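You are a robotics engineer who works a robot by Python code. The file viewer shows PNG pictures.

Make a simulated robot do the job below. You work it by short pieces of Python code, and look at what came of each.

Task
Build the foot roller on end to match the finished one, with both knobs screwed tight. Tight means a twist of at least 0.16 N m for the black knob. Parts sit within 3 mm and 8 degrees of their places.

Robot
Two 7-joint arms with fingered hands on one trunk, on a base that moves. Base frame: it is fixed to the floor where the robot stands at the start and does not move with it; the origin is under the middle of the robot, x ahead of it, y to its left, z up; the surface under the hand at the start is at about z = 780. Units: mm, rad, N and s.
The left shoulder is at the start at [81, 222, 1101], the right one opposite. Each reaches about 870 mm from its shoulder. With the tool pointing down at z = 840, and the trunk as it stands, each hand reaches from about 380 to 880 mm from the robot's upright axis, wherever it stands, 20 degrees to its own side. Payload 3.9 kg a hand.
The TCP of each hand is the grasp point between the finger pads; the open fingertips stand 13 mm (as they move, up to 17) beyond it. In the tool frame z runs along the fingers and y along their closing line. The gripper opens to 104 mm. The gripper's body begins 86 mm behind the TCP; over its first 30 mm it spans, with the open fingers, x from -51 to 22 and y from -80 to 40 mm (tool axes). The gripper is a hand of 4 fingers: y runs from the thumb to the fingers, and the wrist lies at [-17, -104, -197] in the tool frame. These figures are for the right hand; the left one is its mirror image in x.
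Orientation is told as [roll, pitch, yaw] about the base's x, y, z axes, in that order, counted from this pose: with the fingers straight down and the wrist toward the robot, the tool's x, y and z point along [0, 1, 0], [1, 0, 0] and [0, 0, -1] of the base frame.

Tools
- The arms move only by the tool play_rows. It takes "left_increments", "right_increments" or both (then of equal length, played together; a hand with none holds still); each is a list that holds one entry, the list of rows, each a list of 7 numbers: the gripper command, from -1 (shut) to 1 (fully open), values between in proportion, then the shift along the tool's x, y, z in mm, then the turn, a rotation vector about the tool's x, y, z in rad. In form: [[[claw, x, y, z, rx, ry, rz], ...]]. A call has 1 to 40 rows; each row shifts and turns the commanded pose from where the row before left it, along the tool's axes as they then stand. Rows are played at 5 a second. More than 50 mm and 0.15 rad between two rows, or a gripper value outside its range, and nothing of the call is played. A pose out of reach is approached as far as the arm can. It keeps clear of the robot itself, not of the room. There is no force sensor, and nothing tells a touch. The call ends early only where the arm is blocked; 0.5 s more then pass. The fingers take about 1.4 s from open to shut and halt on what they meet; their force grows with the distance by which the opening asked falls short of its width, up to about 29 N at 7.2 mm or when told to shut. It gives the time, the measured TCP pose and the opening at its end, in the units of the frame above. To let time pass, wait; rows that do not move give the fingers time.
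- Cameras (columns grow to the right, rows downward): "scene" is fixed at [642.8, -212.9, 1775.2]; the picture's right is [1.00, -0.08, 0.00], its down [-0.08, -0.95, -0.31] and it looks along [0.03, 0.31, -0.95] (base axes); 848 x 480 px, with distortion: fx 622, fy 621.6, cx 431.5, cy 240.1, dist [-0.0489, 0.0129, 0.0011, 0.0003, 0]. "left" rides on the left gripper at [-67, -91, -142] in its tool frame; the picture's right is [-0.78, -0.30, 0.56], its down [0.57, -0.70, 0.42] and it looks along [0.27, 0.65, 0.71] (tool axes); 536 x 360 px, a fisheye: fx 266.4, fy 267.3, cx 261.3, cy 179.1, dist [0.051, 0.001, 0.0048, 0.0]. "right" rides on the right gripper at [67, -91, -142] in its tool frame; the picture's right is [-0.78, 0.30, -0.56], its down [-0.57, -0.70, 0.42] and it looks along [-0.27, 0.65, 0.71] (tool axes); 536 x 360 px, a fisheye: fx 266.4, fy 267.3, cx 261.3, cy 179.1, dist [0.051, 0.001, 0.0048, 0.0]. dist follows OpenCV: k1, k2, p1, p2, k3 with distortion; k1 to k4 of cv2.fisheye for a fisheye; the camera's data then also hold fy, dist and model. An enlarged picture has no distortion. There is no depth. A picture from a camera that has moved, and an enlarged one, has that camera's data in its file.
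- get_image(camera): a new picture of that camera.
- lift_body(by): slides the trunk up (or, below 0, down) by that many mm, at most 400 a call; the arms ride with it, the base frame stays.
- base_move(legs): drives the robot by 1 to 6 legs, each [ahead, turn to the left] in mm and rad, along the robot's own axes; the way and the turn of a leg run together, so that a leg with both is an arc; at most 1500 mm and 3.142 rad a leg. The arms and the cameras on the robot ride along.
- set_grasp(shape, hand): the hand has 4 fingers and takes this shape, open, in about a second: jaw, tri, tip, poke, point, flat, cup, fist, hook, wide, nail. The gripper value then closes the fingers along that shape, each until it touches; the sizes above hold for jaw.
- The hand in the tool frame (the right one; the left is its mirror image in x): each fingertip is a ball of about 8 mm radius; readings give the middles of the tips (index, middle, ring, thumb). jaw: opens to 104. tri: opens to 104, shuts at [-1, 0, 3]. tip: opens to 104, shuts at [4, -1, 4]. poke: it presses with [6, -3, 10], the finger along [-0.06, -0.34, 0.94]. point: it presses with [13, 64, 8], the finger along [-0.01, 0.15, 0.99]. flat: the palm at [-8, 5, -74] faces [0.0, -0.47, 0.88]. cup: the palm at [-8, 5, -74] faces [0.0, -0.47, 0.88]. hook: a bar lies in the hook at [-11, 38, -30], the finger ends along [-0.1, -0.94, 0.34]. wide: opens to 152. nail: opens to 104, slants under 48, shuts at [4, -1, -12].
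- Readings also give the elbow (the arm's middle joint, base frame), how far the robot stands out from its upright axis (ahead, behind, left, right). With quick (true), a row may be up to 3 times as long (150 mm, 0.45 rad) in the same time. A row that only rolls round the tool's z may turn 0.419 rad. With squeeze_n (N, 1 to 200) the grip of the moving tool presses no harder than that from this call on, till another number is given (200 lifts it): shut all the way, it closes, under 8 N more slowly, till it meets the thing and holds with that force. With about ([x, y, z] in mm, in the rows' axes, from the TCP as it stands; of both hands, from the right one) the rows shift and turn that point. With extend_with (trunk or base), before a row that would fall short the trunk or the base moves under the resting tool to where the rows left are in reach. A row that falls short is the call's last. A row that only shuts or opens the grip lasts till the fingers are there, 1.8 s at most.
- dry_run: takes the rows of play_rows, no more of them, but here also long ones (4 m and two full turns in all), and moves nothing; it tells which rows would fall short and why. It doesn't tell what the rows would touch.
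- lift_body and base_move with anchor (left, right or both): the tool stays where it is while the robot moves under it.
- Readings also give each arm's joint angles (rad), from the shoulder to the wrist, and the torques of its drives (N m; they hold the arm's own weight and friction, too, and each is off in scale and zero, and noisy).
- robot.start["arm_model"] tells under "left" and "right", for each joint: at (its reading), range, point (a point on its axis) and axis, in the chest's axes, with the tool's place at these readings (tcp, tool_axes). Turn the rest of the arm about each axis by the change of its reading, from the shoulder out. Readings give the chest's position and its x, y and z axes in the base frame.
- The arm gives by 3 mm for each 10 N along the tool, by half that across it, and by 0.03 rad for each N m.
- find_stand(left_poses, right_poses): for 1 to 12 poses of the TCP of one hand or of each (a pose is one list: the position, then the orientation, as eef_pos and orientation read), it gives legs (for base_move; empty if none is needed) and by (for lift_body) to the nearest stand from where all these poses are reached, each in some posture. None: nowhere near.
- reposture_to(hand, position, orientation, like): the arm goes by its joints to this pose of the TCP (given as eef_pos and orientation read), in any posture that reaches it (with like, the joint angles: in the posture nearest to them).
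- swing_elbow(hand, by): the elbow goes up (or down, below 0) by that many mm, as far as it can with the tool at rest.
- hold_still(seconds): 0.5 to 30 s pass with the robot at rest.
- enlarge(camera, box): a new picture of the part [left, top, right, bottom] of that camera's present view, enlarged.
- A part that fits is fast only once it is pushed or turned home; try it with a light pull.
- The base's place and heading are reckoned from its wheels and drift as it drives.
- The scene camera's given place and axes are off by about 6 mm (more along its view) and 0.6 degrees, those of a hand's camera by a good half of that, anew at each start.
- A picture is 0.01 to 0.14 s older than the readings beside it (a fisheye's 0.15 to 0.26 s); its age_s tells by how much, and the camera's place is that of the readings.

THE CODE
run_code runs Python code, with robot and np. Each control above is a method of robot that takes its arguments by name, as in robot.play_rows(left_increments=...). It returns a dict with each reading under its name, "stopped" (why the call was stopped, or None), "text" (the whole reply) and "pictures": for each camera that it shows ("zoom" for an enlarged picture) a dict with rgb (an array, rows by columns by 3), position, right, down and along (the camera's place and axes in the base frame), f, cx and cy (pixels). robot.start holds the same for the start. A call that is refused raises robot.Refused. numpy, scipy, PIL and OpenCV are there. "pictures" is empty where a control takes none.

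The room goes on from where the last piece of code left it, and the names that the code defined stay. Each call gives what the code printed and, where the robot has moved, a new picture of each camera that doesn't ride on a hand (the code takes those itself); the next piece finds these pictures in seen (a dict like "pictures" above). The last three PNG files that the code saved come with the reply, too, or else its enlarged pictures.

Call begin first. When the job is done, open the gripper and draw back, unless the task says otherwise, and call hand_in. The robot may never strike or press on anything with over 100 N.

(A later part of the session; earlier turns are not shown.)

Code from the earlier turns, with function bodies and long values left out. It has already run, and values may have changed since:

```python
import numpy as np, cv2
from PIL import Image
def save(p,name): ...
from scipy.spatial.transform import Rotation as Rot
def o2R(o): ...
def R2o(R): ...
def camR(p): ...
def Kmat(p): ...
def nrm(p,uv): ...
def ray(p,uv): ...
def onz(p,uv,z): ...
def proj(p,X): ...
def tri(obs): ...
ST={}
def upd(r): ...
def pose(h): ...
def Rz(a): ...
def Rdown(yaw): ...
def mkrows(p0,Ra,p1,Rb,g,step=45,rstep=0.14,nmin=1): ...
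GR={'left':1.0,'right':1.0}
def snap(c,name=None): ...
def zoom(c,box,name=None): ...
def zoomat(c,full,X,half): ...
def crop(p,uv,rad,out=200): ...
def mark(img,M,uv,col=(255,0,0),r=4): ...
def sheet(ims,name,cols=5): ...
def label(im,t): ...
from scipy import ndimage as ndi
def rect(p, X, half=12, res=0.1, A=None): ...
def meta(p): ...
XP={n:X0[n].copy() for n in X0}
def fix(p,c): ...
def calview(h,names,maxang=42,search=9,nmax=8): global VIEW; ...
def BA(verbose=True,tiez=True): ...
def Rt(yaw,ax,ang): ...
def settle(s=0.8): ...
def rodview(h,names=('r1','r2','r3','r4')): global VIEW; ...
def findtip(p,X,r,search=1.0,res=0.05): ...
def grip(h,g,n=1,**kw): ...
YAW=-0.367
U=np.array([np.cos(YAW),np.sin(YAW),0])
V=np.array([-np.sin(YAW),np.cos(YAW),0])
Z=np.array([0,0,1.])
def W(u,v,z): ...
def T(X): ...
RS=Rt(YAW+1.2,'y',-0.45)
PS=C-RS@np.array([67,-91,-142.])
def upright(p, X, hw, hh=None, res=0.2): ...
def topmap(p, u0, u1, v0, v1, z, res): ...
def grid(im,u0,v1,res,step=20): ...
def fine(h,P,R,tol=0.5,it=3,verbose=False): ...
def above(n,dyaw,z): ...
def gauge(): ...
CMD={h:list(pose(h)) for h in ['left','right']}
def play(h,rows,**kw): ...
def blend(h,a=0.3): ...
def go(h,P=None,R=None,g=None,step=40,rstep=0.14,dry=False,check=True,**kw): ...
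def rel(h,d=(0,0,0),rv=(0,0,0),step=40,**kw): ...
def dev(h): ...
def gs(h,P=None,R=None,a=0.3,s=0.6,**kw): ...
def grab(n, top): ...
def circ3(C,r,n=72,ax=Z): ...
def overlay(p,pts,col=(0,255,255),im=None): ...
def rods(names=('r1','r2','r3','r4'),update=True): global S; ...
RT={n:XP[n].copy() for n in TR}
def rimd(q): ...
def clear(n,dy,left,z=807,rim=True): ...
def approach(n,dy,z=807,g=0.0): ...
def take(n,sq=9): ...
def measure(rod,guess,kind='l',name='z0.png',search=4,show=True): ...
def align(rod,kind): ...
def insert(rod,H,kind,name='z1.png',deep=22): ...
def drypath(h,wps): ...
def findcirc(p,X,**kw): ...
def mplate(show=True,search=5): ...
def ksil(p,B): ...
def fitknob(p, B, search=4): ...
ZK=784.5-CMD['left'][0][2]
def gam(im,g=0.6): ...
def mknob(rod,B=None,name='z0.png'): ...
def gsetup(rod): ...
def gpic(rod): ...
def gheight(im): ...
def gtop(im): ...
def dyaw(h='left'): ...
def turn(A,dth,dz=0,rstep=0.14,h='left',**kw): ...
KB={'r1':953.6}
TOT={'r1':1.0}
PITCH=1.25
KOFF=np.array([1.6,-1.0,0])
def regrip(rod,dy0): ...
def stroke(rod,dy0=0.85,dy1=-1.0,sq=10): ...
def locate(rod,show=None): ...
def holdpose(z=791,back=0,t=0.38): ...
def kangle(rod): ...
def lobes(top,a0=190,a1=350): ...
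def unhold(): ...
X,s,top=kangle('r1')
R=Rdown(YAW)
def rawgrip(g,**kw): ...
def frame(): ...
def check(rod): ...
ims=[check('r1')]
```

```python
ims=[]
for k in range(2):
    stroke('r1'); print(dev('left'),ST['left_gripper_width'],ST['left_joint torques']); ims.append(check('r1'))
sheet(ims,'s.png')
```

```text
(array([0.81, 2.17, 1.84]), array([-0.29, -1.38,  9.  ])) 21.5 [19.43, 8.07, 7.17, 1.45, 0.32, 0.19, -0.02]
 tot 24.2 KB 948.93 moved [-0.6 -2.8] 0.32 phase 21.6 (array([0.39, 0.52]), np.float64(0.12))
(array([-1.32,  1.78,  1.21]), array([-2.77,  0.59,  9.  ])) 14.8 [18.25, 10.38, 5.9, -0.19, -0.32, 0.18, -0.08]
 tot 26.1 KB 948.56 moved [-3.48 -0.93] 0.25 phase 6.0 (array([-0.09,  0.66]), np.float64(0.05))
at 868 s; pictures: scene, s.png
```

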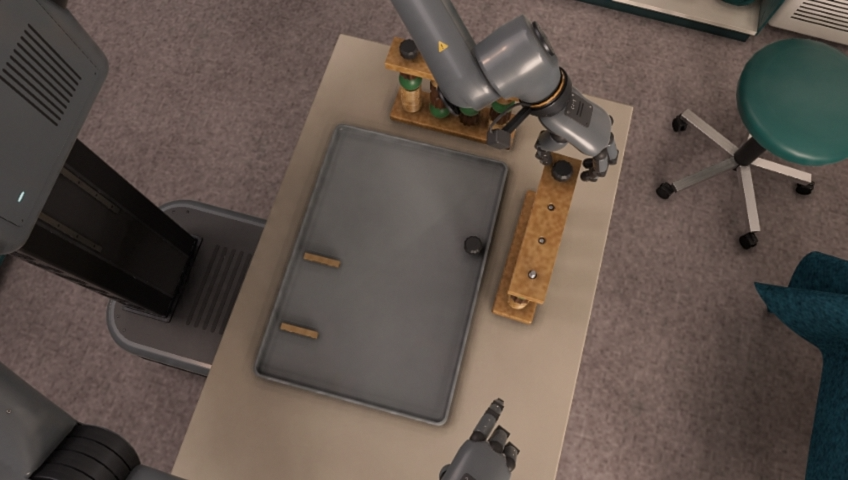

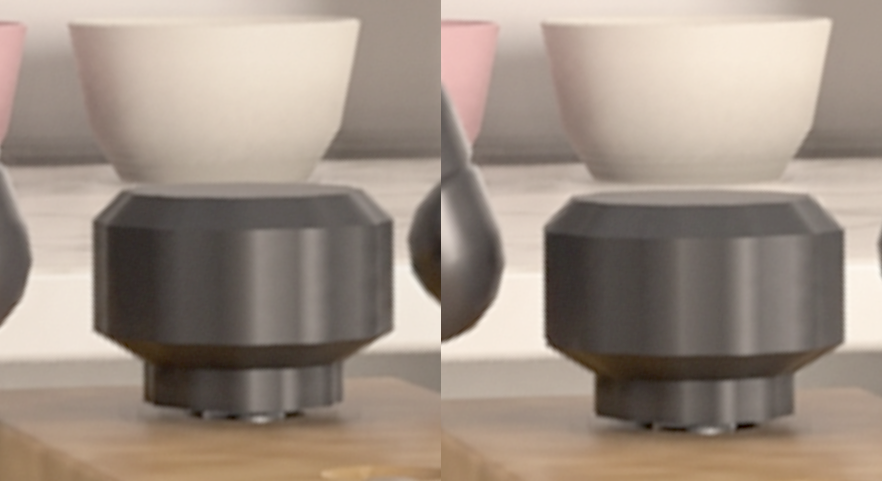

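```python
rel('left',W(0,20,45),step=15); settle(0.6); blend('left')
S=fix(snap('scene'),'scene')
def relocate(g4=None,g1=None):
    ps=fix(zoom('scene',[470,140,650,330]),'scene'); return ps
ps=relocate(); Image.fromarray(grid(topmap(ps,715,815,245,500,948,0.3),715,500,0.3,10)).save('z0.png')
g=onz(S,(532,274),960.5); p4=fix(zoomat('scene',S,g,40),'scene'); Y,rr,s,vis=findtip(p4,g,3,search=3); print(T(Y),s)
g=onz(S,(562,170),970)-[0,0,21.4]; p1=fix(zoomat('scene',S,g,40),'scene'); uv,s,im=fitknob(p1,g,search=5); X=onz(p1,uv,g[2]); print(T(X),s)
sheet([cv2.resize(vis,(400,400)),gam(im)],'s.png')
```

```text
[759.81 284.2  960.5 ] 0.7042660677127374
[764.05 440.13 948.6 ] 0.4156807263730393
at 870 s; pictures: scene, z0.png, s.png
```

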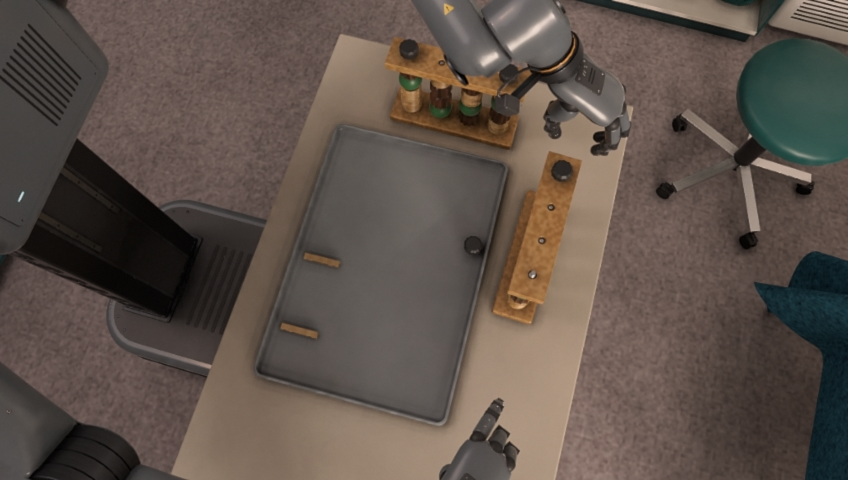

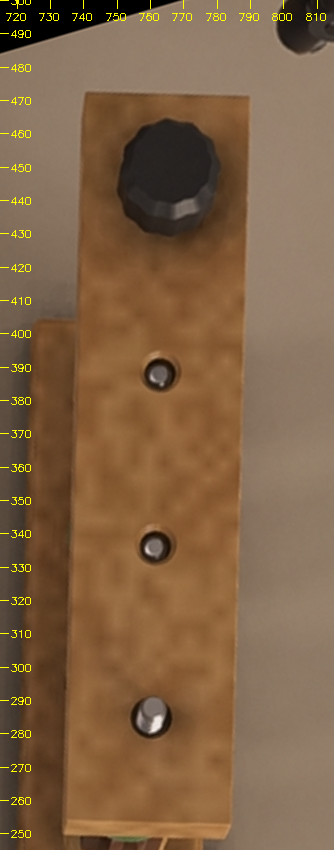

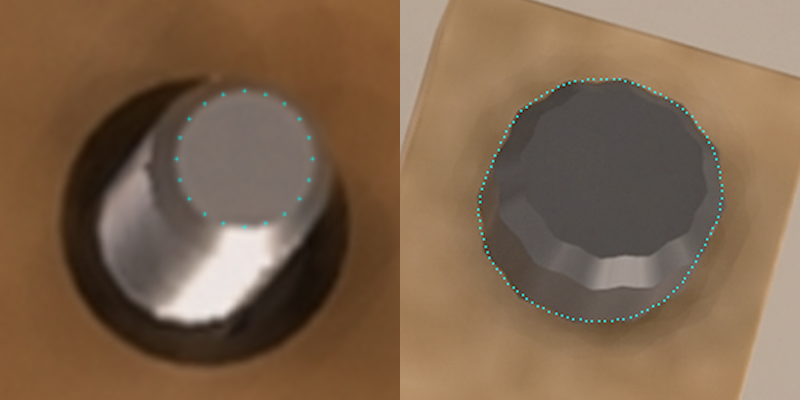

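```python
XP['r4']=Y; XP['r1']=np.r_[X[:2],XP['r1'][2]]; KB['r1']=948.6
def presspose(z,back=0,t=0.38):
    d=T(XP['r1']-XP['r4']); fy=-np.arctan2(d[0],d[1]); Uf=Rz(fy)@U; Vf=Rz(fy)@V
    zt=np.sin(t)*Vf-np.cos(t)*Z; R=np.array([np.cross(Uf,zt),Uf,zt]).T@Rot.from_rotvec([0,0,0.16]).as_matrix()
    M=np.r_[XP['r4'][:2],z]-Vf*(23.5+back)
    return M-R@[4.0,-0.5,3.5],R
P,R=presspose(860,90); gs('right',P,R,g=-0.36,step=30,a=0.5); print(dev('right'),ST['right_gripper_width'],ST['right_fingertips'])
P,R=presspose(820,20); gs('right',P,R,step=15,a=0.4); print(dev('right'))
P,R=presspose(806,0); gs('right',P,R,step=6,a=0.3); print(dev('right'),ST['right_joint torques'])
zoom('right',[170,140,330,300],'z0.png')
ff=fix(snap('left'),'left'); save(zoomat('left',ff,W(760,262,810),45),'z2.png')
```

```text
(array([-0.16, -0.46, -0.18]), array([-2.71, -2.12,  0.12])) 34.3 [[8.5, 23.7, 4.3], [-11.1, -4.2, -46.4], [-29.8, -6.8, -54.1], [-0.3, -24.7, 3.3]]
(array([-0.91, -0.15,  0.09]), array([ 1.41, -0.33,  0.5 ]))
(array([0.27, 0.29, 0.24]), array([2.45, 0.18, 0.55])) [13.26, 0.61, 1.96, 5.13, -0.79, 0.31, 0.03]
at 878 s; pictures: scene, z0.png, z2.png
```

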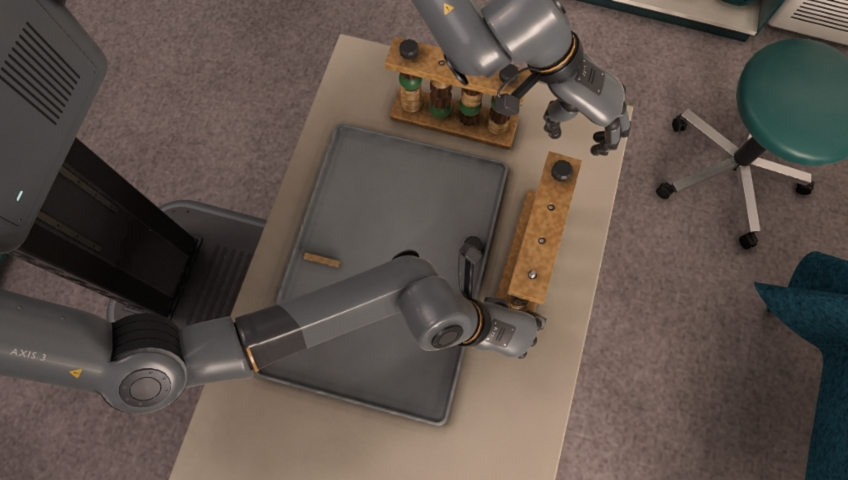

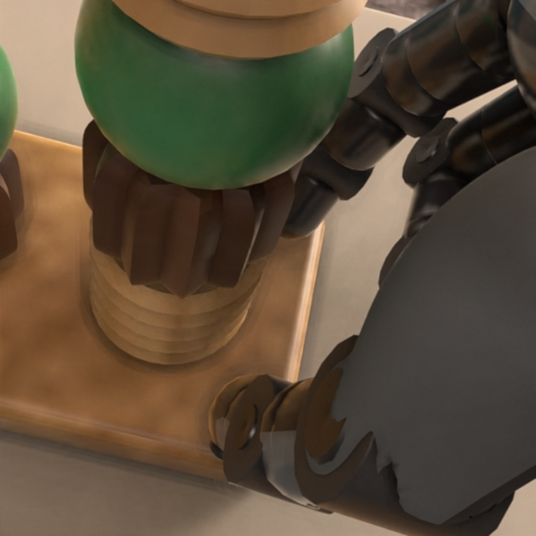

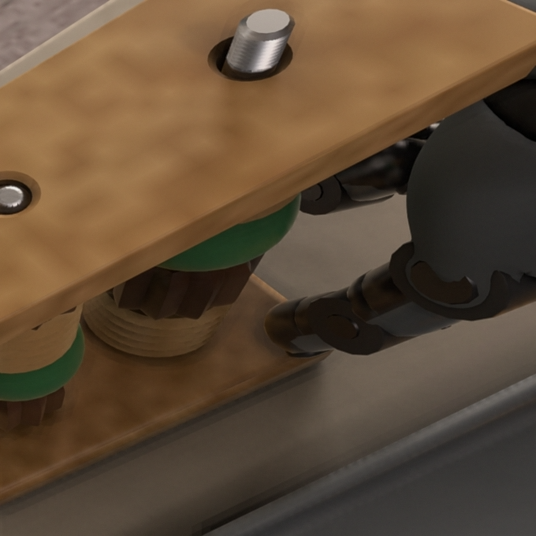

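```python
def jac(h):
    m=robot.start['arm_model'][h]; q=np.array(ST[h+'_joint angles'])-m['at']; pts=np.array(m['point'],float); ax=np.array(m['axis'],float); tcp=np.array(m['tcp'],float)
    for i in range(7):
        Q=Rot.from_rotvec(ax[i]/np.linalg.norm(ax[i])*q[i]).as_matrix(); c=pts[i].copy()
        pts[i+1:]=(pts[i+1:]-c)@Q.T+c; ax[i+1:]=ax[i+1:]@Q.T; tcp=Q@(tcp-c)+c
    A=np.array(ST['chest axes']).T; 
    return np.array([np.r_[T(A@np.cross(ax[i],tcp-pts[i]))/1000,T(A@ax[i])] for i in range(7)]),A@tcp+ST['chest position']
def tq(h,n=4):
    o=[]
    for i in range(n): settle(0.5); o.append(ST[h+'_joint torques'])
    return np.mean(o,0)
SIG=np.array([.4,.4,.3,.3,.08,.08,.04])
def wrench(h,dt):
    J,_=jac(h); return np.linalg.lstsq(J/SIG[:,None],dt/SIG,rcond=None)[0]
print(jac('right')[1]-ST['right_eef_pos'])
t0=tq('right',2)
for z in (803,801,799,797,795):
    P,R=presspose(z); go('right',P,R,step=2); t=tq('right',2); w=wrench('right',t-t0); print(z,dev('right')[0],w,ST['right_fingertips'][0],ST['right_fingertips'][3])
    if w[2]<-14: break
print(frame()); zoom('right',[170,140,330,300],'z0.png')
```

```text
[-1.05  1.18  1.82]
803 [-0.28  1.02  3.14] [ 1.63  0.32 -4.36 -0.11 -0.22 -0.1 ] [8.4, 17.2, 2.4] [1.3, -22.1, 2.0]
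801 [1.92 0.05 3.84] [-1.14  0.91 -6.   -0.37  0.2  -0.01] [9.4, 25.1, 3.5] [-0.4, -25.7, 3.5]
799 [0.46 1.63 6.84] [-7.43 -2.42 -6.28  0.13 -0.73 -0.02] [9.4, 22.7, 3.9] [-0.4, -25.7, 3.5]
STOPPED/OFF None [0.71 1.55 9.14]
time_s: 884.8
left_eef_pos: [885.5, 163.1, 1012.9]
left_orientation: [0.0, 0.0, -0.363]
left_gripper_width: 42.3
left_shape: tri
left_fingertips: [[-8.9, 29.6, 3.9], [11.6, 27.7, 4.5], [30.2, -6.2, -54.0], [-0.2, -30.7, 4.0]]
left_joint angles: [1.358, 1.052, -1.466, 1.497, 1.119, -0.867, 0.948]
left_joint torques: [17.3, 9.64, 9.03, -1.87, -1.07, 0.5, 0.02]
left_elbow: [557.5, 466.7, 1261.3]
righ
Traceback (most recent call last):
  File "code94", line 19, in <module>
    P,R=presspose(z); go('right',P,R,step=2); t=tq('right',2); w=wrench('right',t-t0); print(z,dev('right')[0],w,ST['right_fingertips'][0],ST['right_fingertips'][3])
                      ~~^^^^^^^^^^^^^^^^^^^^
  File "code29", line 22, in go
    for i in range(0,len(rows),40): r=play(h,rows[i:i+40],**kw)
                                      ~~~~^^^^^^^^^^^^^^^^^^^^^
  File "code29", line 9, in play
    print('STOPPED/OFF',r['stopped'],pose(h)[0]-p); print(r['text'][:400]); CMD[h]=list(pose(h)); raise RuntimeError('move fell short')
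                                                                                                  ^^^^^^^^^^^^^^^^^^^^^^^^^^^^^^^^^^^^^
RuntimeError: move fell short
at 885 s; pictures: scene
```

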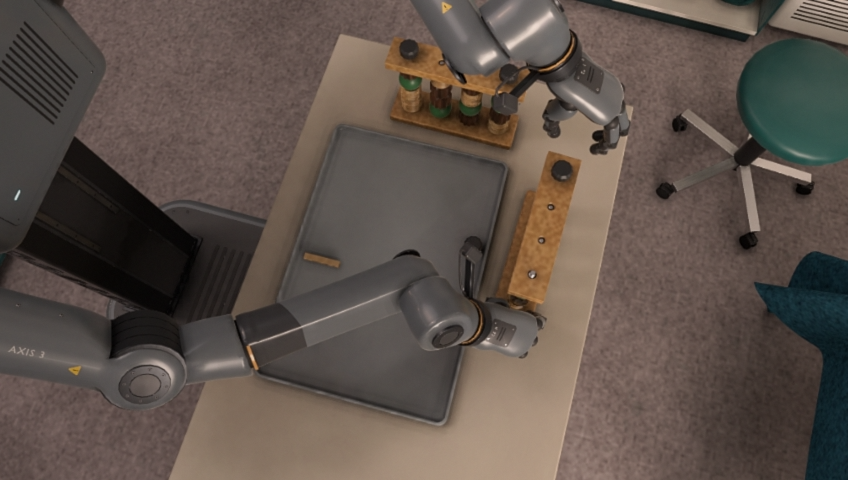

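```python
CMD['right']=list(presspose(797)); t=tq('right',2); print(dev('right')[0],wrench('right',t-t0),t0,t,ST['right_fingertips'],ST['right_gripper_width'])
def play(h,rows,tol=8,**kw):
    r=upd(robot.play_rows(**{h+'_increments':[rows]},**kw))
    p,R=CMD[h]
    for w in rows: p=p+R@np.array(w[1:4]); R=R@Rot.from_rotvec(w[4:]).as_matrix()
    CMD[h]=[p,R]
    if r['stopped']:
        print('STOPPED',r['stopped'],pose(h)[0]-p); CMD[h]=list(pose(h)); raise RuntimeError('stopped')
    if np.linalg.norm(pose(h)[0]-p)>tol: print('OFF',T(pose(h)[0]-p)); raise RuntimeError('off the commanded pose')
    return r
P,R=presspose(800); go('right',P,R,step=2,tol=12); t=tq('right',2); print(dev('right')[0],wrench('right',t-t0),frame())
zoom('right',[170,140,330,300],'z0.png')
X,s,top=kangle('r1'); print(T(X-XP['r1']),s,lobes(top)); XP['r1']=np.r_[X[:2],XP['r1'][2]]
R=Rdown(YAW)
for dz in (35,20,10,4,0):
    P=np.r_[XP['r1'][:2],KB['r1']-ZK+dz]; gs('left',P-R@KOFF,R,a=0.3,s=0.5,step=12)
print(dev('left'))
for g in (-0.45,-0.53,-0.6,-1):
    rawgrip(g,squeeze_n=10); settle(0.5); print(g,dev('left')[0],ST['left_gripper_width'],ST['left_fingertips'],ST['left_joint torques'][:3])
    if dev('left')[0][2]>3: rawgrip(-0.2); break
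save(dict(rgb=gam(zoom('left',[235,190,335,290])['rgb'])),'z1.png')
```

```text
[2.09 2.68 7.84] [-3.86 -0.21 -9.87 -0.1  -0.59 -0.15] [13.71  0.45  2.35  5.09 -0.78  0.35  0.01] [ 6.76  0.32 -0.4   1.77 -0.13 -0.97 -0.34] [[9.5, 23.6, 3.9], [-11.0, -3.4, -46.3], [-30.0, -7.5, -53.4], [0.0, -25.7, 3.0]] 34.8
[0.79 1.86 4.64] [-3.49 -1.21 -6.12 -0.03 -0.57 -0.13] (array([-14.49, -14.02]), np.float64(0.8))
[ -0.31  -0.09 -11.92] 0.41972911139576363 11.663353256938464
(array([0.06, 0.15, 0.61]), array([-0. ,  0.7,  2.8]))
-0.45 [ 0.92 -1.24  0.21] 28.7 [[-9.2, 22.1, 4.1], [11.5, 21.8, 3.7], [30.2, -6.2, -54.0], [-0.2, -23.9, 3.1]] [17.55, 10.11, 8.7]
-0.53 [ 0.25 -1.18  9.51] 24.7 [[-8.1, 17.7, 3.9], [10.3, 18.6, 3.6], [30.5, -7.3, -60.9], [-0.7, -15.6, 0.9]] [11.36, 7.8, 4.04]
at 902 s; pictures: scene, z0.png, z1.png
```

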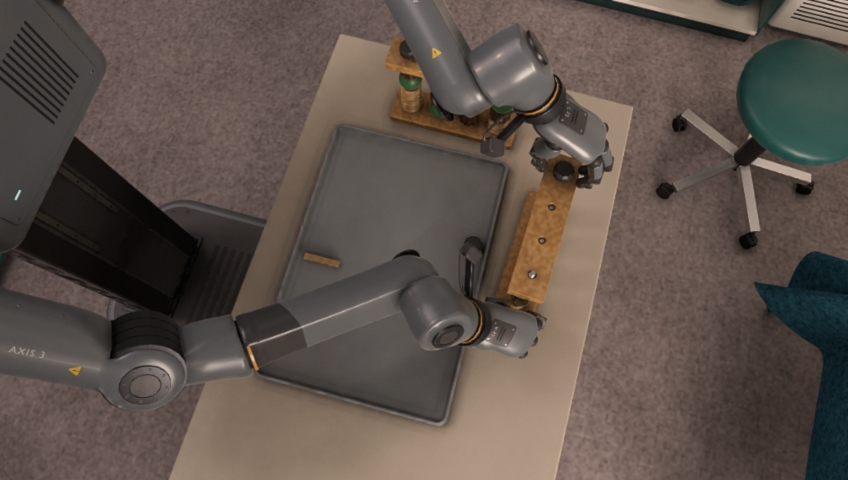

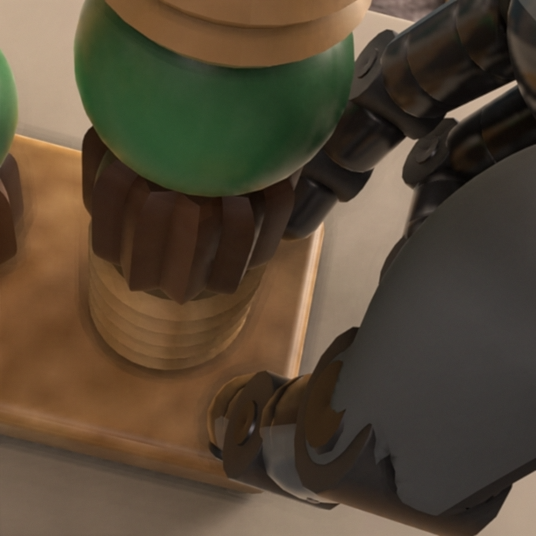

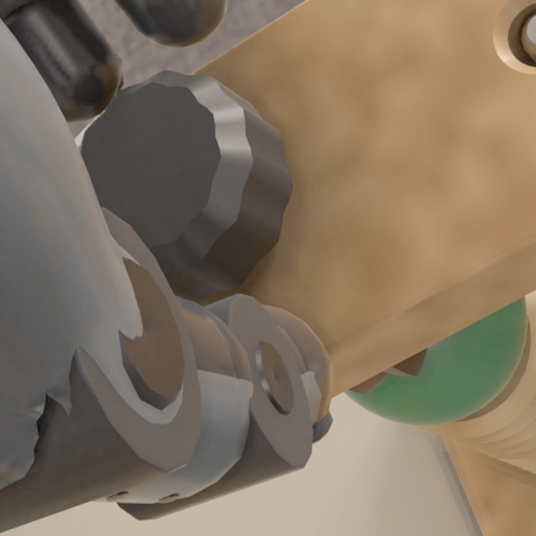

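```python
settle(0.5); print('left',dev('left')[0])
P,R=presspose(814); go('right',P,R,step=4,tol=12); settle(0.6); print('right',dev('right')[0],frame())
X,s,top=kangle('r1'); print(T(X-XP['r1']),s,lobes(top)); XP['r1']=np.r_[X[:2],XP['r1'][2]]
R=Rdown(YAW); P=np.r_[XP['r1'][:2],KB['r1']-ZK]; gs('left',P-R@KOFF,R,a=0.2)
ok=True
for g in (-0.45,-0.53,-0.6,-1):
    rawgrip(g,squeeze_n=10); settle(0.5); print(g,dev('left')[0],ST['left_gripper_width'],ST['left_fingertips'],ST['left_joint torques'][:3])
    if dev('left')[0][2]>3: rawgrip(-0.2); ok=False; break
if ok:
    for z in (808,805,802,799):
        P,R=presspose(z); go('right',P,R,step=2,tol=12); settle(0.6); print(z,'R',dev('right')[0],wrench('right',np.array(ST['right_joint torques'])-t0)[:3],ST['right_fingertips'][0],'L',dev('left')[0],ST['left_fingertips'])
        if dev('left')[0][2]>3: rawgrip(-0.2); break
```

```text
left [ 0.63 -0.49  1.01]
right [ 0.04  0.7  -0.36] (array([-14.27, -14.05]), np.float64(0.8))
[  2.55  -0.06 -11.92] 0.307133601641297 10.229306893080658
-0.45 [-0.18 -0.47  0.68] 27.2 [[-8.7, 22.8, 4.2], [11.3, 21.8, 4.0], [30.2, -6.9, -54.1], [-0.5, -24.0, 3.2]] [17.24, 9.86, 8.77]
-0.53 [-0.4   0.09 -0.82] 25.5 [[-8.8, 20.5, 4.2], [11.3, 20.2, 3.9], [30.2, -6.9, -54.1], [0.1, -22.1, 3.3]] [17.59, 9.83, 9.22]
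-0.6 [-0.55 -0.07 -0.82] 23.2 [[-8.3, 17.8, 3.5], [10.8, 18.4, 3.9], [29.7, -6.4, -62.6], [-0.4, -21.1, 3.1]] [18.6, 10.3, 9.36]
-1 [-0.51 -0.17 -0.92] 23.2 [[-8.3, 17.9, 2.0], [10.8, 18.4, 3.9], [29.6, -4.7, -63.2], [-0.4, -21.1, 3.1]] [18.3, 10.32, 9.05]
808 R [0.21 0.8  0.04] [ 0.04 -0.15  1.36] [8.5, 23.2, 3.9] L [-0.55 -0.07 -0.92] [[-8.3, 17.9, 2.0], [10.8, 18.4, 3.9], [29.6, -4.7, -63.2], [-0.4, -21.1, 3.1]]
805 R [-1.17  0.48  1.24] [ 4.09  2.16 -2.61] [8.5, 23.2, 3.9] L [ 0.55 -1.26 10.98] [[-8.0, 14.2, 2.9], [11.0, 16.6, 3.9], [29.8, -6.0, -58.0], [-1.2, -12.7, 2.4]]
at 917 s; pictures: scene, 1724_zoom.png, 1725_zoom.png
```

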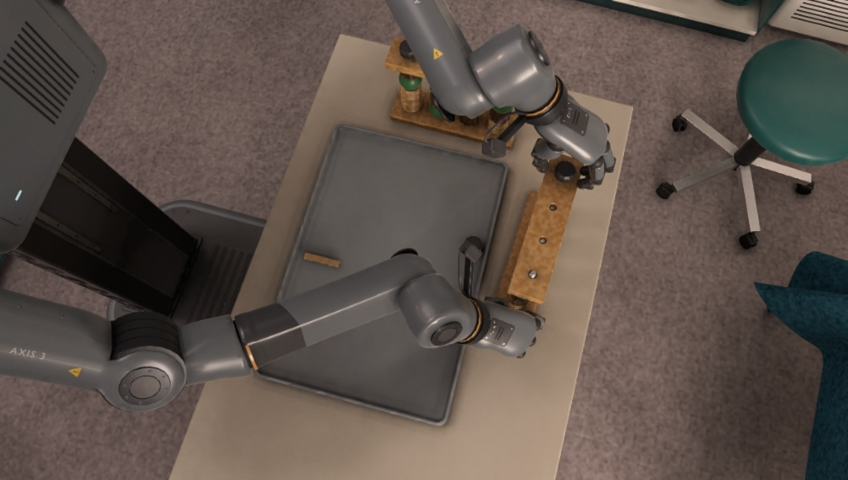

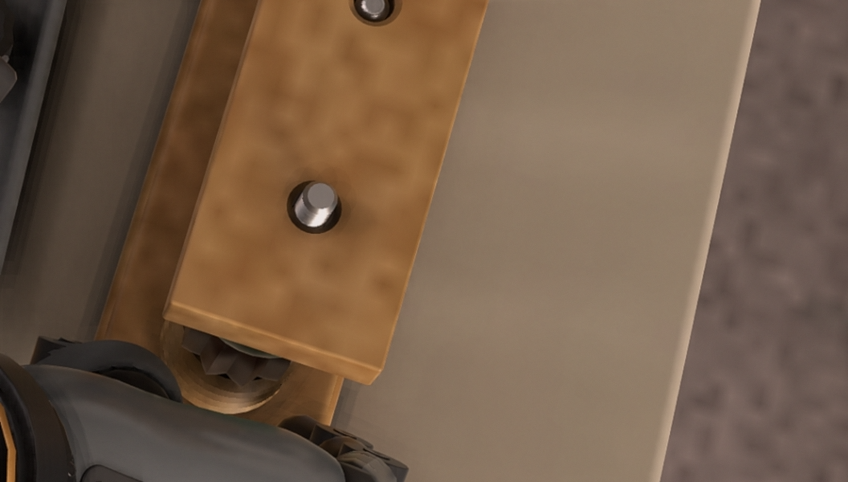

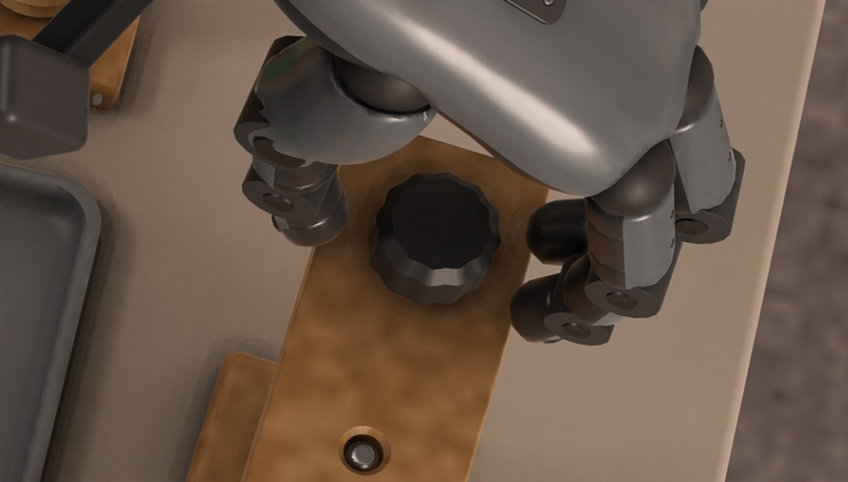

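```python
P,R=presspose(815); go('right',P,R,step=5,tol=12); P,R=presspose(830,25); go('right',P,R,step=10); P,R=presspose(900,130); gs('right',P,R,step=25,g=0.45)
def platepose(back=0,z=940,t=1.57):
    d=T(XP['r1']-XP['r4']); fy=-np.arctan2(d[0],d[1]); Uf=Rz(fy)@U; Vf=Rz(fy)@V
    zt=np.sin(t)*Vf-np.cos(t)*Z; R=np.array([np.cross(Uf,zt),Uf,zt]).T@Rot.from_rotvec([0,0,0.145]).as_matrix()
    M=np.r_[XP['r4'][:2],z]-Vf*(24+back)
    return M-R@[4.5,-0.8,3.5],R
for t in (1.57,1.35,1.1): print(t,drypath('right',[platepose(90,940,t),platepose(0,940,t)]))
print(frame()); X,s,top=kangle('r1'); print(T(X-XP['r1']),s,lobes(top)); XP['r1']=np.r_[X[:2],XP['r1'][2]]; print(T(XP['r1']),T(XP['r4']))
```

```text
1.57 every row is in reach
1.35 every row is in reach
1.1 every row is in reach
(array([-13.59, -13.57]), np.float64(0.85))
[  2.04   0.42 -11.92] 0.31442593287730825 10.21820096609507
[768.33 440.39 960.52] [760.21 284.68 960.51]
at 924 s; pictures: scene, 1750_zoom.png, 1751_zoom.png
```

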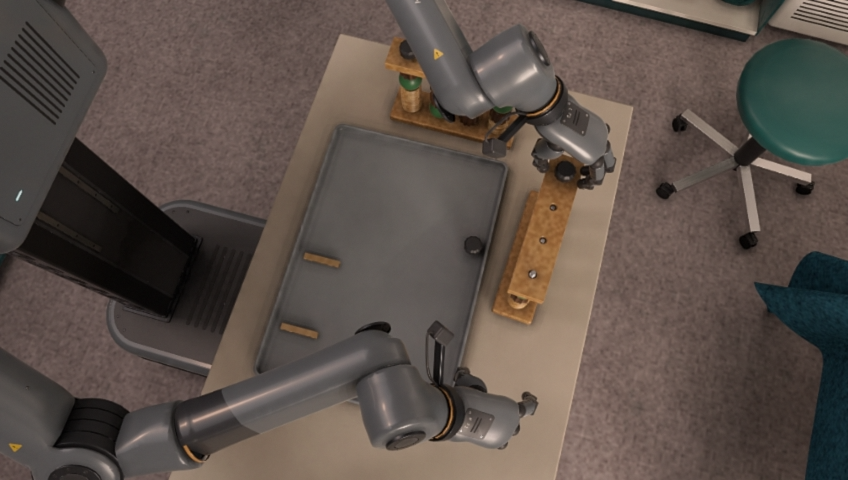

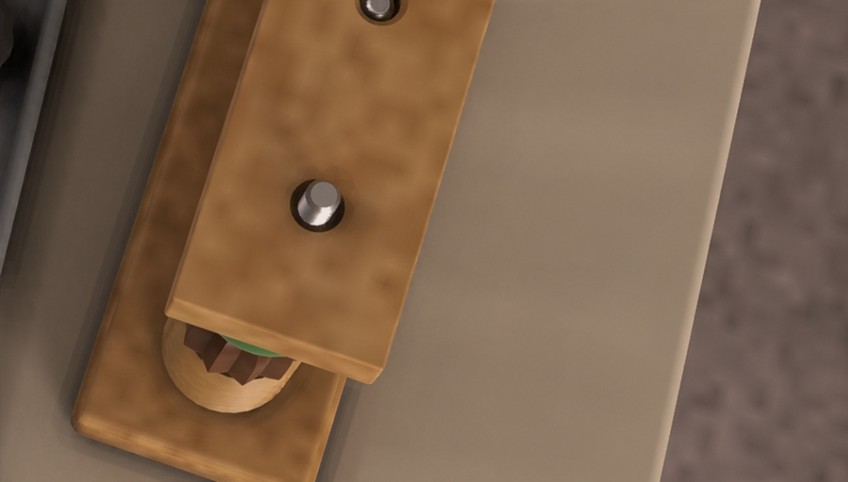

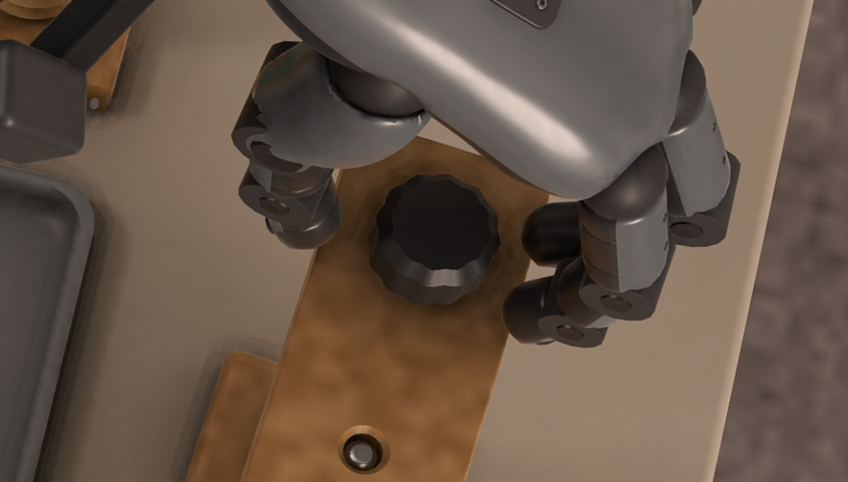

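```python
P,R=platepose(90); gs('right',P,R,step=25,a=0.4,rstep=0.12); P,R=platepose(35); gs('right',P,R,step=15,a=0.4); print(dev('right'))
P,R=platepose(12); gs('right',P,R,step=8,a=0.3); P,R=platepose(0); gs('right',P,R,step=4,a=0.2); print(dev('right'),ST['right_fingertips'],T(ST['right_elbow']))
FH=snap('right','right.png'); zoom('scene',[470,230,610,340],'z0.png')
ff=fix(snap('left'),'left'); save(zoomat('left',ff,W(760,262,940),55),'z2.png')
```

```text
(array([ 0.4 , -0.1 , -0.26]), array([ 0.01, -0.  , -0.47]))
(array([-0.8 , -0.53, -0.35]), array([-0.03, -0.8 ,  0.18])) [[10.9, 44.6, 3.9], [-11.0, -3.4, -46.3], [-30.0, -7.5, -53.4], [0.2, -46.0, 2.3]] [ 310.47  -15.32 1017.9 ]
at 932 s; pictures: scene, right.png, z0.png, z2.png
```

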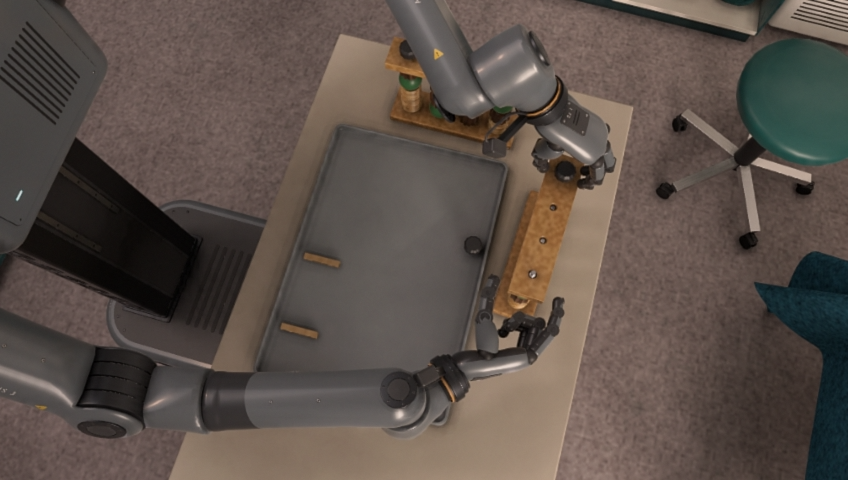

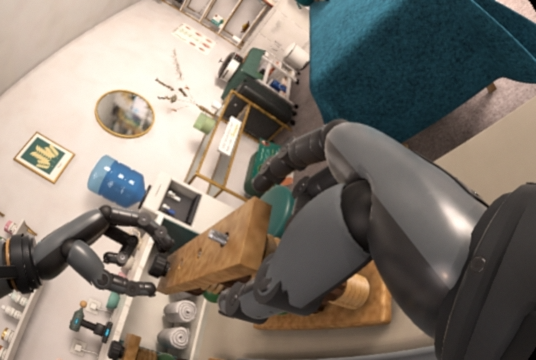

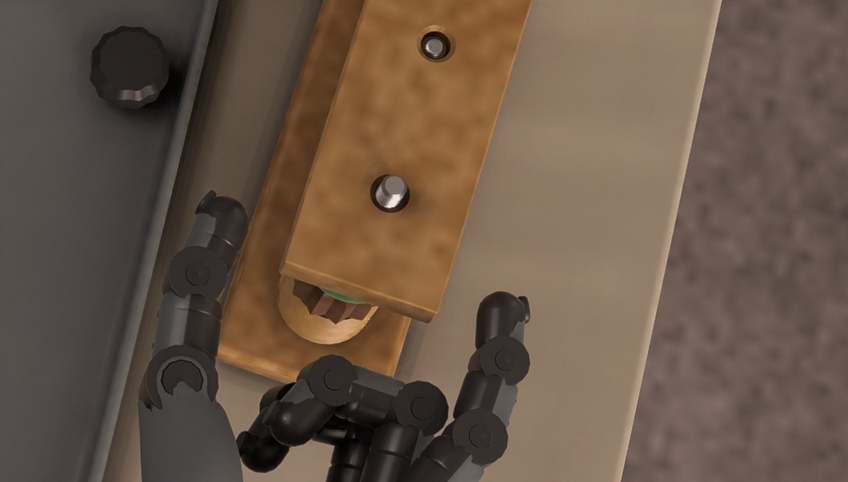

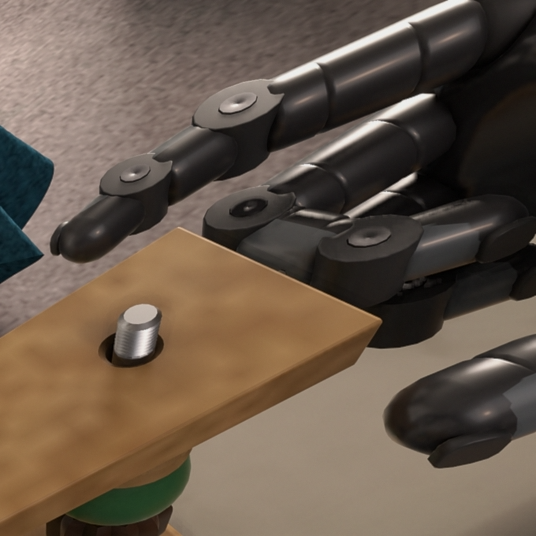

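```python
P,R=platepose(-4); gs('right',P,R,step=4,a=0.0)
grip('right',-1,squeeze_n=12); settle(0.6); print('R',dev('right')[0],ST['right_gripper_width'],ST['right_fingertips'],frame())
X,s,top=kangle('r1'); print(T(X-XP['r1']),s,lobes(top)); XP['r1']=np.r_[X[:2],XP['r1'][2]]
R=Rdown(YAW); P=np.r_[XP['r1'][:2],KB['r1']-ZK]; gs('left',P-R@KOFF,R,a=0.2)
for g in (-0.45,-0.53,-0.6,-1):
    rawgrip(g,squeeze_n=10); settle(0.5); print(g,dev('left')[0],ST['left_gripper_width'],ST['left_fingertips'],ST['left_joint torques'][:3],'R',dev('right')[0])
    if dev('left')[0][2]>3: rawgrip(-0.2); break
FH=snap('right'); save(zoomat('right',FH,XP['r1'],25),'z0.png')
```

```text
R [0.52 2.   1.37] 39.5 [[8.6, 25.0, 4.6], [-10.7, -3.6, -55.4], [-29.7, -5.6, -62.7], [-0.1, -30.6, 2.9]] (array([-13.82, -13.55]), np.float64(0.83))
[ -0.17   0.04 -11.92] 0.29696357985618016 10.54817300787604
-0.45 [ 0.9   0.11 -0.28] 28.0 [[-8.6, 22.6, 4.6], [10.8, 21.5, 3.8], [30.2, -7.0, -53.4], [0.3, -23.0, 3.1]] [17.87, 9.34, 8.69] R [0.16 2.08 1.27]
-0.53 [-0.13 -0.28 -0.08] 22.9 [[-8.7, 19.0, 3.6], [11.3, 19.6, 4.2], [29.9, -7.0, -60.1], [0.4, -20.9, 2.5]] [17.84, 10.68, 8.72] R [0.16 2.08 1.37]
-0.6 [-0.26 -0.23 -0.28] 22.7 [[-7.8, 18.8, 3.9], [10.9, 19.3, 3.5], [30.4, -4.3, -64.1], [-0.4, -20.0, 3.4]] [17.96, 10.77, 8.76] R [0.16 2.08 1.37]
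-1 [-0.26 -0.23 -0.48] 23.6 [[-7.8, 18.7, 4.2], [10.9, 19.3, 3.5], [29.7, -4.4, -64.9], [-0.4, -20.0, 3.4]] [18.29, 10.17, 9.16] R [0.16 2.08 1.37]
at 943 s; pictures: scene, z0.png
```

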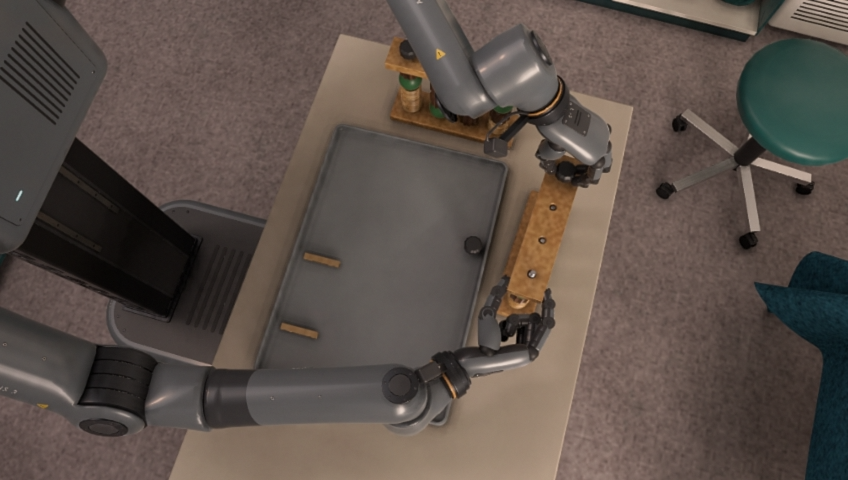

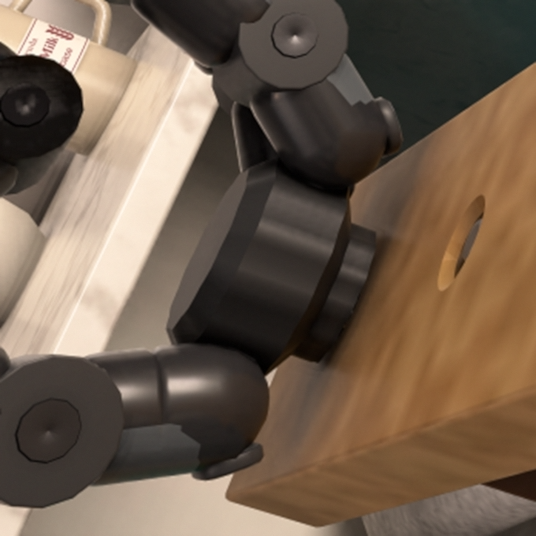

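```python
HB=[245,195,325,275]
def handtop(p=None):
    # knob top as seen from the hand, in tool axes; lobe phase in degrees
    p=fix(zoom('left',HB),'left'); q,Q=pose('left'); 
    im,_=rect(p,q+Q@[1.6,-1.0,-5.0],19,0.1,A=np.array([Q[:,1],-Q[:,0]]).T); return gam(im)
def partial(rod,steps,dth=-0.25,ims=None,dz=True):
    ims=[] if ims is None else ims
    for i in range(steps):
        d=-PITCH*abs(dth)/2/np.pi if dz and KB[rod]>948 else 0
        turn(XP[rod],dth,d,rstep=0.085); settle(0.6); KB[rod]+=d; TOT[rod]-=dth
        im=handtop(); label(im,'%.2f'%dyaw()); ims.append(im)
        print('%.2f'%dyaw(),*dev('left'),ST['left_gripper_width'],ST['left_joint torques'][4:],'R',dev('right')[0],ST['right_joint torques'][4:])
        if abs(dev('left')[0]).max()>4: break
    return ims
ims=partial('r1',4,ims=[handtop()]); sheet(ims,'s.png'); print(frame())
```

```text
-0.25 [ 0.59 -0.42  0.27] [ 2.75 -2.97  4.8 ] 22.7 [-1.24, 0.8, -0.17] R [0.16 2.08 1.37] [0.13, -0.29, -0.07]
-0.50 [ 0.93 -1.56 -0.48] [ 3.15 -7.62  7.82] 23.8 [-0.68, 1.08, -0.16] R [0.54 2.23 1.17] [0.1, -0.21, -0.15]
-0.75 [-0.24 -3.06 -0.73] [-4.66 -4.13  3.8 ] 21.0 [-1.16, 0.92, -0.23] R [0.39 2.06 1.27] [0.11, -0.21, -0.13]
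-1.00 [-0.31 -1.99 -0.69] [-2.77 -3.46  7.8 ] 22.9 [-0.83, 0.64, -0.21] R [ 0.14  1.86 -0.73] [0.0, -0.24, -0.17]
(array([-14.8 , -12.38]), np.float64(0.87))
at 950 s; pictures: scene, s.png
```

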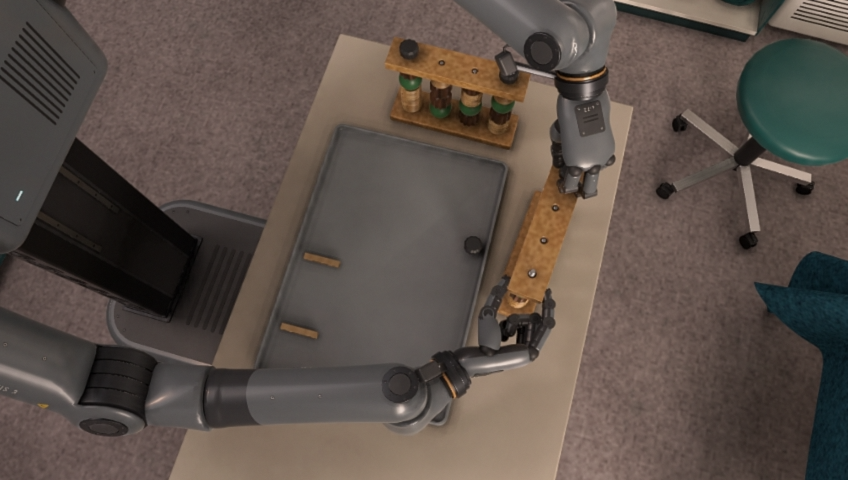

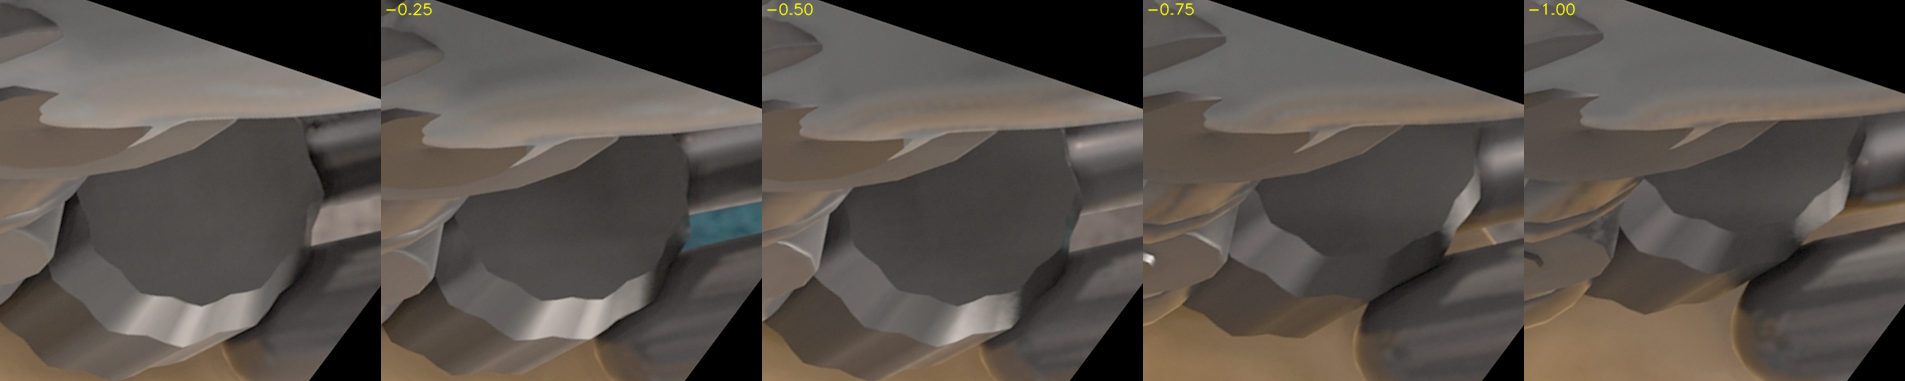

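```python
grip('left',0.0); rel('left',[0,0,35],step=12); turn(XP['r1'],-dyaw()); settle(0.6); blend('left')
def findknob(rod,search=11):
    B=np.r_[XP[rod][:2],KB[rod]]; ps=fix(zoomat('scene',S,B+[0,0,10],40),'scene')
    best=None
    G=ps['rgb'].astype(float).mean(2); sc=ps['f']/((B-ps['position'])@ps['along'])
    uv,s,im=fitknob(ps,B,search=search); X=onz(ps,uv,B[2]); top,_=rect(ps,X+[0,0,21.8],18,0.09)
    return X,s,top,im
X,s,top,im=findknob('r1'); print(T(X-XP['r1']),s,lobes(top),frame(),ST['right_gripper_width']); XP['r1']=np.r_[X[:2],XP['r1'][2]]
FH=snap('right'); p=zoomat('right',FH,XP['r1']-[0,0,3],20); u=upright(p,XP['r1']-[0,0,3],22,20,0.1)[0]
Image.fromarray(np.hstack([gam(im),gam(top)[:400],gam(u)[:400]])).save('s.png')
```

```text
[  6.04   0.65 -12.12] 0.40385525709955816 7.651283093249925 (array([-14.96, -12.38]), np.float64(0.84)) 37.4
at 955 s; pictures: scene, s.png
```

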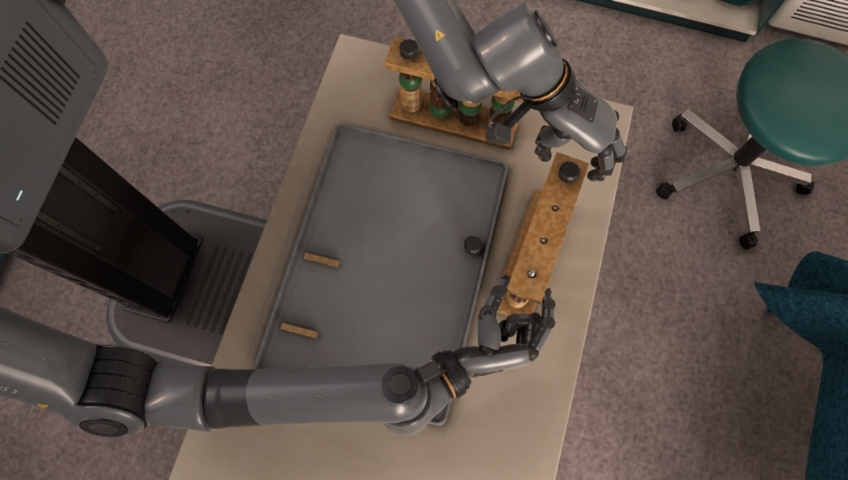

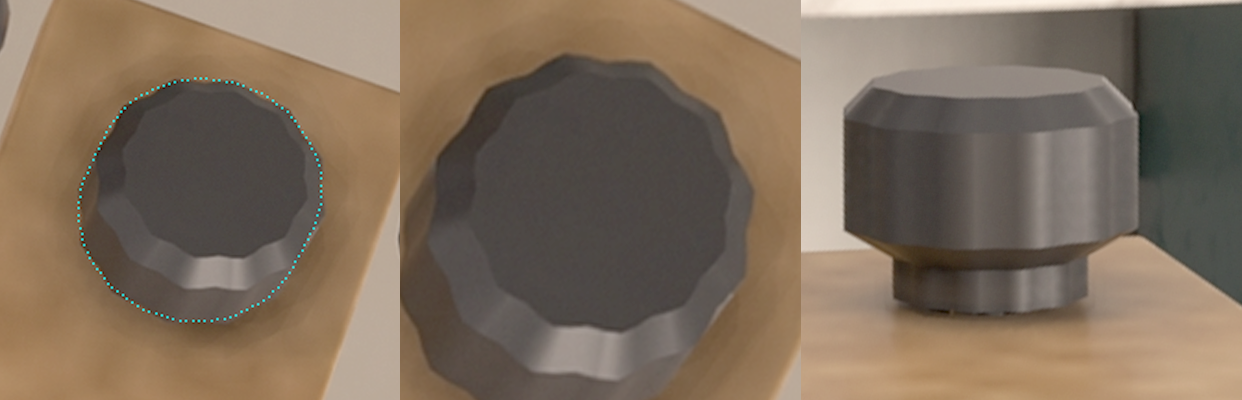

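```python
def kphase(rod):
    B=np.r_[XP[rod][:2],KB[rod]]; ps=fix(zoomat('scene',S,B+[0,0,10],40),'scene'); uv,s,im=fitknob(ps,B,search=8); X=onz(ps,uv,B[2])
    top,_=rect(ps,X+[0,0,18.8],18,0.09); G=ndi.gaussian_filter(np.log(top.astype(float).mean(2)+10),1.0); c=(G.shape[0]-1)/2
    th=np.radians(np.arange(-20,130,1.0)); rr=np.arange(12.8,16.2,0.03)
    Pm=ndi.map_coordinates(G,[c-rr[None]/0.09*np.sin(th)[:,None],c+rr[None]/0.09*np.cos(th)[:,None]],order=1)
    D=np.maximum(np.gradient(Pm,axis=1),0)**3; r=(D*rr).sum(1)/(D.sum(1)+1e-12)
    A=np.c_[np.ones_like(th),np.cos(th),np.sin(th),np.cos(12*th),np.sin(12*th)]; co=np.linalg.lstsq(A,r,rcond=None)[0]
    ph=np.degrees(np.arctan2(co[4],co[3]))/12%30
    XP[rod]=np.r_[X[:2],XP[rod][2]]
    return ph,np.hypot(co[3],co[4]),np.std(r-A@co),s,gam(top)
def fyaw():
    d=T(XP['r1']-XP['r4']); return np.degrees(-np.arctan2(d[0],d[1]))
def report(rod):
    ph,amp,res,s,im=kphase(rod)
    if rod=='r1': frame()
    print('%s at'%rod,T(XP[rod])[:2],'phase %.1f amp %.2f res %.2f fit %.2f frame yaw %.2f  rel %.1f'%(ph,amp,res,s,fyaw(),(ph-fyaw())%30)); return im
KB['r1']=948.6
im0=report('r1')
grip('right',-1,squeeze_n=25); settle(0.6); print('R',dev('right')[0],ST['right_gripper_width'],ST['right_fingertips']); im1=report('r1')
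def seat(rod,dy,sq):
    R=Rdown(YAW+dy)
    for dz in (20,8,0):
        P=np.r_[XP[rod][:2],KB[rod]-ZK+dz]; gs('left',P-R@KOFF,R,a=0.3,s=0.5,step=12,g=-0.2)
    print('open',*dev('left')); t=tq('left',2)
    rawgrip(-1,squeeze_n=sq); settle(0.6); print('shut',*dev('left'),ST['left_gripper_width'],ST['left_fingertips'])
    if dev('left')[0][2]>3: rawgrip(-0.2); raise RuntimeError('fingers climbed')
    return t
tl0=seat('r1',0.1,25); tl1=tq('left',3); print(wrench('left',tl1-tl0))
def twist(rod,n,dth=-0.07,ims=None):
    ims=[] if ims is None else ims
    for i in range(n):
        turn(XP[rod],dth,0,rstep=0.035); t=tq('left',3); im=handtop(); label(im,'%.2f'%dyaw()); ims.append(im)
        print('%.2f'%dyaw(),*dev('left'),ST['left_gripper_width'],'w',wrench('left',t-tl1),'j7 %.2f'%(t-tl1)[6],frame()[0] if rod=='r1' else '')
        if abs(dev('left')[0]).max()>4: break
    return ims
ims=twist('r1',3,ims=[handtop()]); sheet(ims,'s.png')
```

```text
r1 at [774.14 440.97] phase 7.7 amp 0.33 res 0.13 fit 0.41 frame yaw -5.63  rel 13.3
R [1.52 0.78 0.47] 32.5 [[8.0, 22.3, 3.7], [-10.9, -2.6, -56.7], [-29.8, -4.4, -63.6], [-3.0, -30.0, 3.3]]
r1 at [774.04 441.03] phase 7.0 amp 0.30 res 0.17 fit 0.38 frame yaw -5.61  rel 12.6
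open [ 0.67 -0.95 -0.37] [-2.37  2.57  1.4 ]
shut [ 0.76 -1.46 -0.67] [-2.37  2.57  3.4 ] 20.0 [[-8.5, 13.0, 3.0], [11.2, 16.2, 3.6], [29.6, -7.8, -61.5], [-0.8, -18.3, 1.6]]
[ 0.52  3.73 -1.2  -0.03 -0.11 -0.06]
0.03 [ 1.18 -0.72  0.53] [-2.19  2.73  3.4 ] 0.2 w [-0.02 -4.12  0.68  0.1   0.1   0.1 ] j7 0.16 [-14.96 -14.2 ]
-0.04 [-0.53  0.59  0.03] [-0.19 -2.19 -3.6 ] 0.2 w [ 0.36 -3.81  0.66 -0.03  0.2  -0.04] j7 0.14 [-15.   -14.22]
-0.11 [ 0.35 -0.13 -0.67] [ 0.77 -1.29  1.4 ] 0.2 w [-1.26 -3.1   1.11 -0.2  -0.12 -0.1 ] j7 0.14 [-14.96 -14.2 ]
at 972 s; pictures: scene, s.png
```

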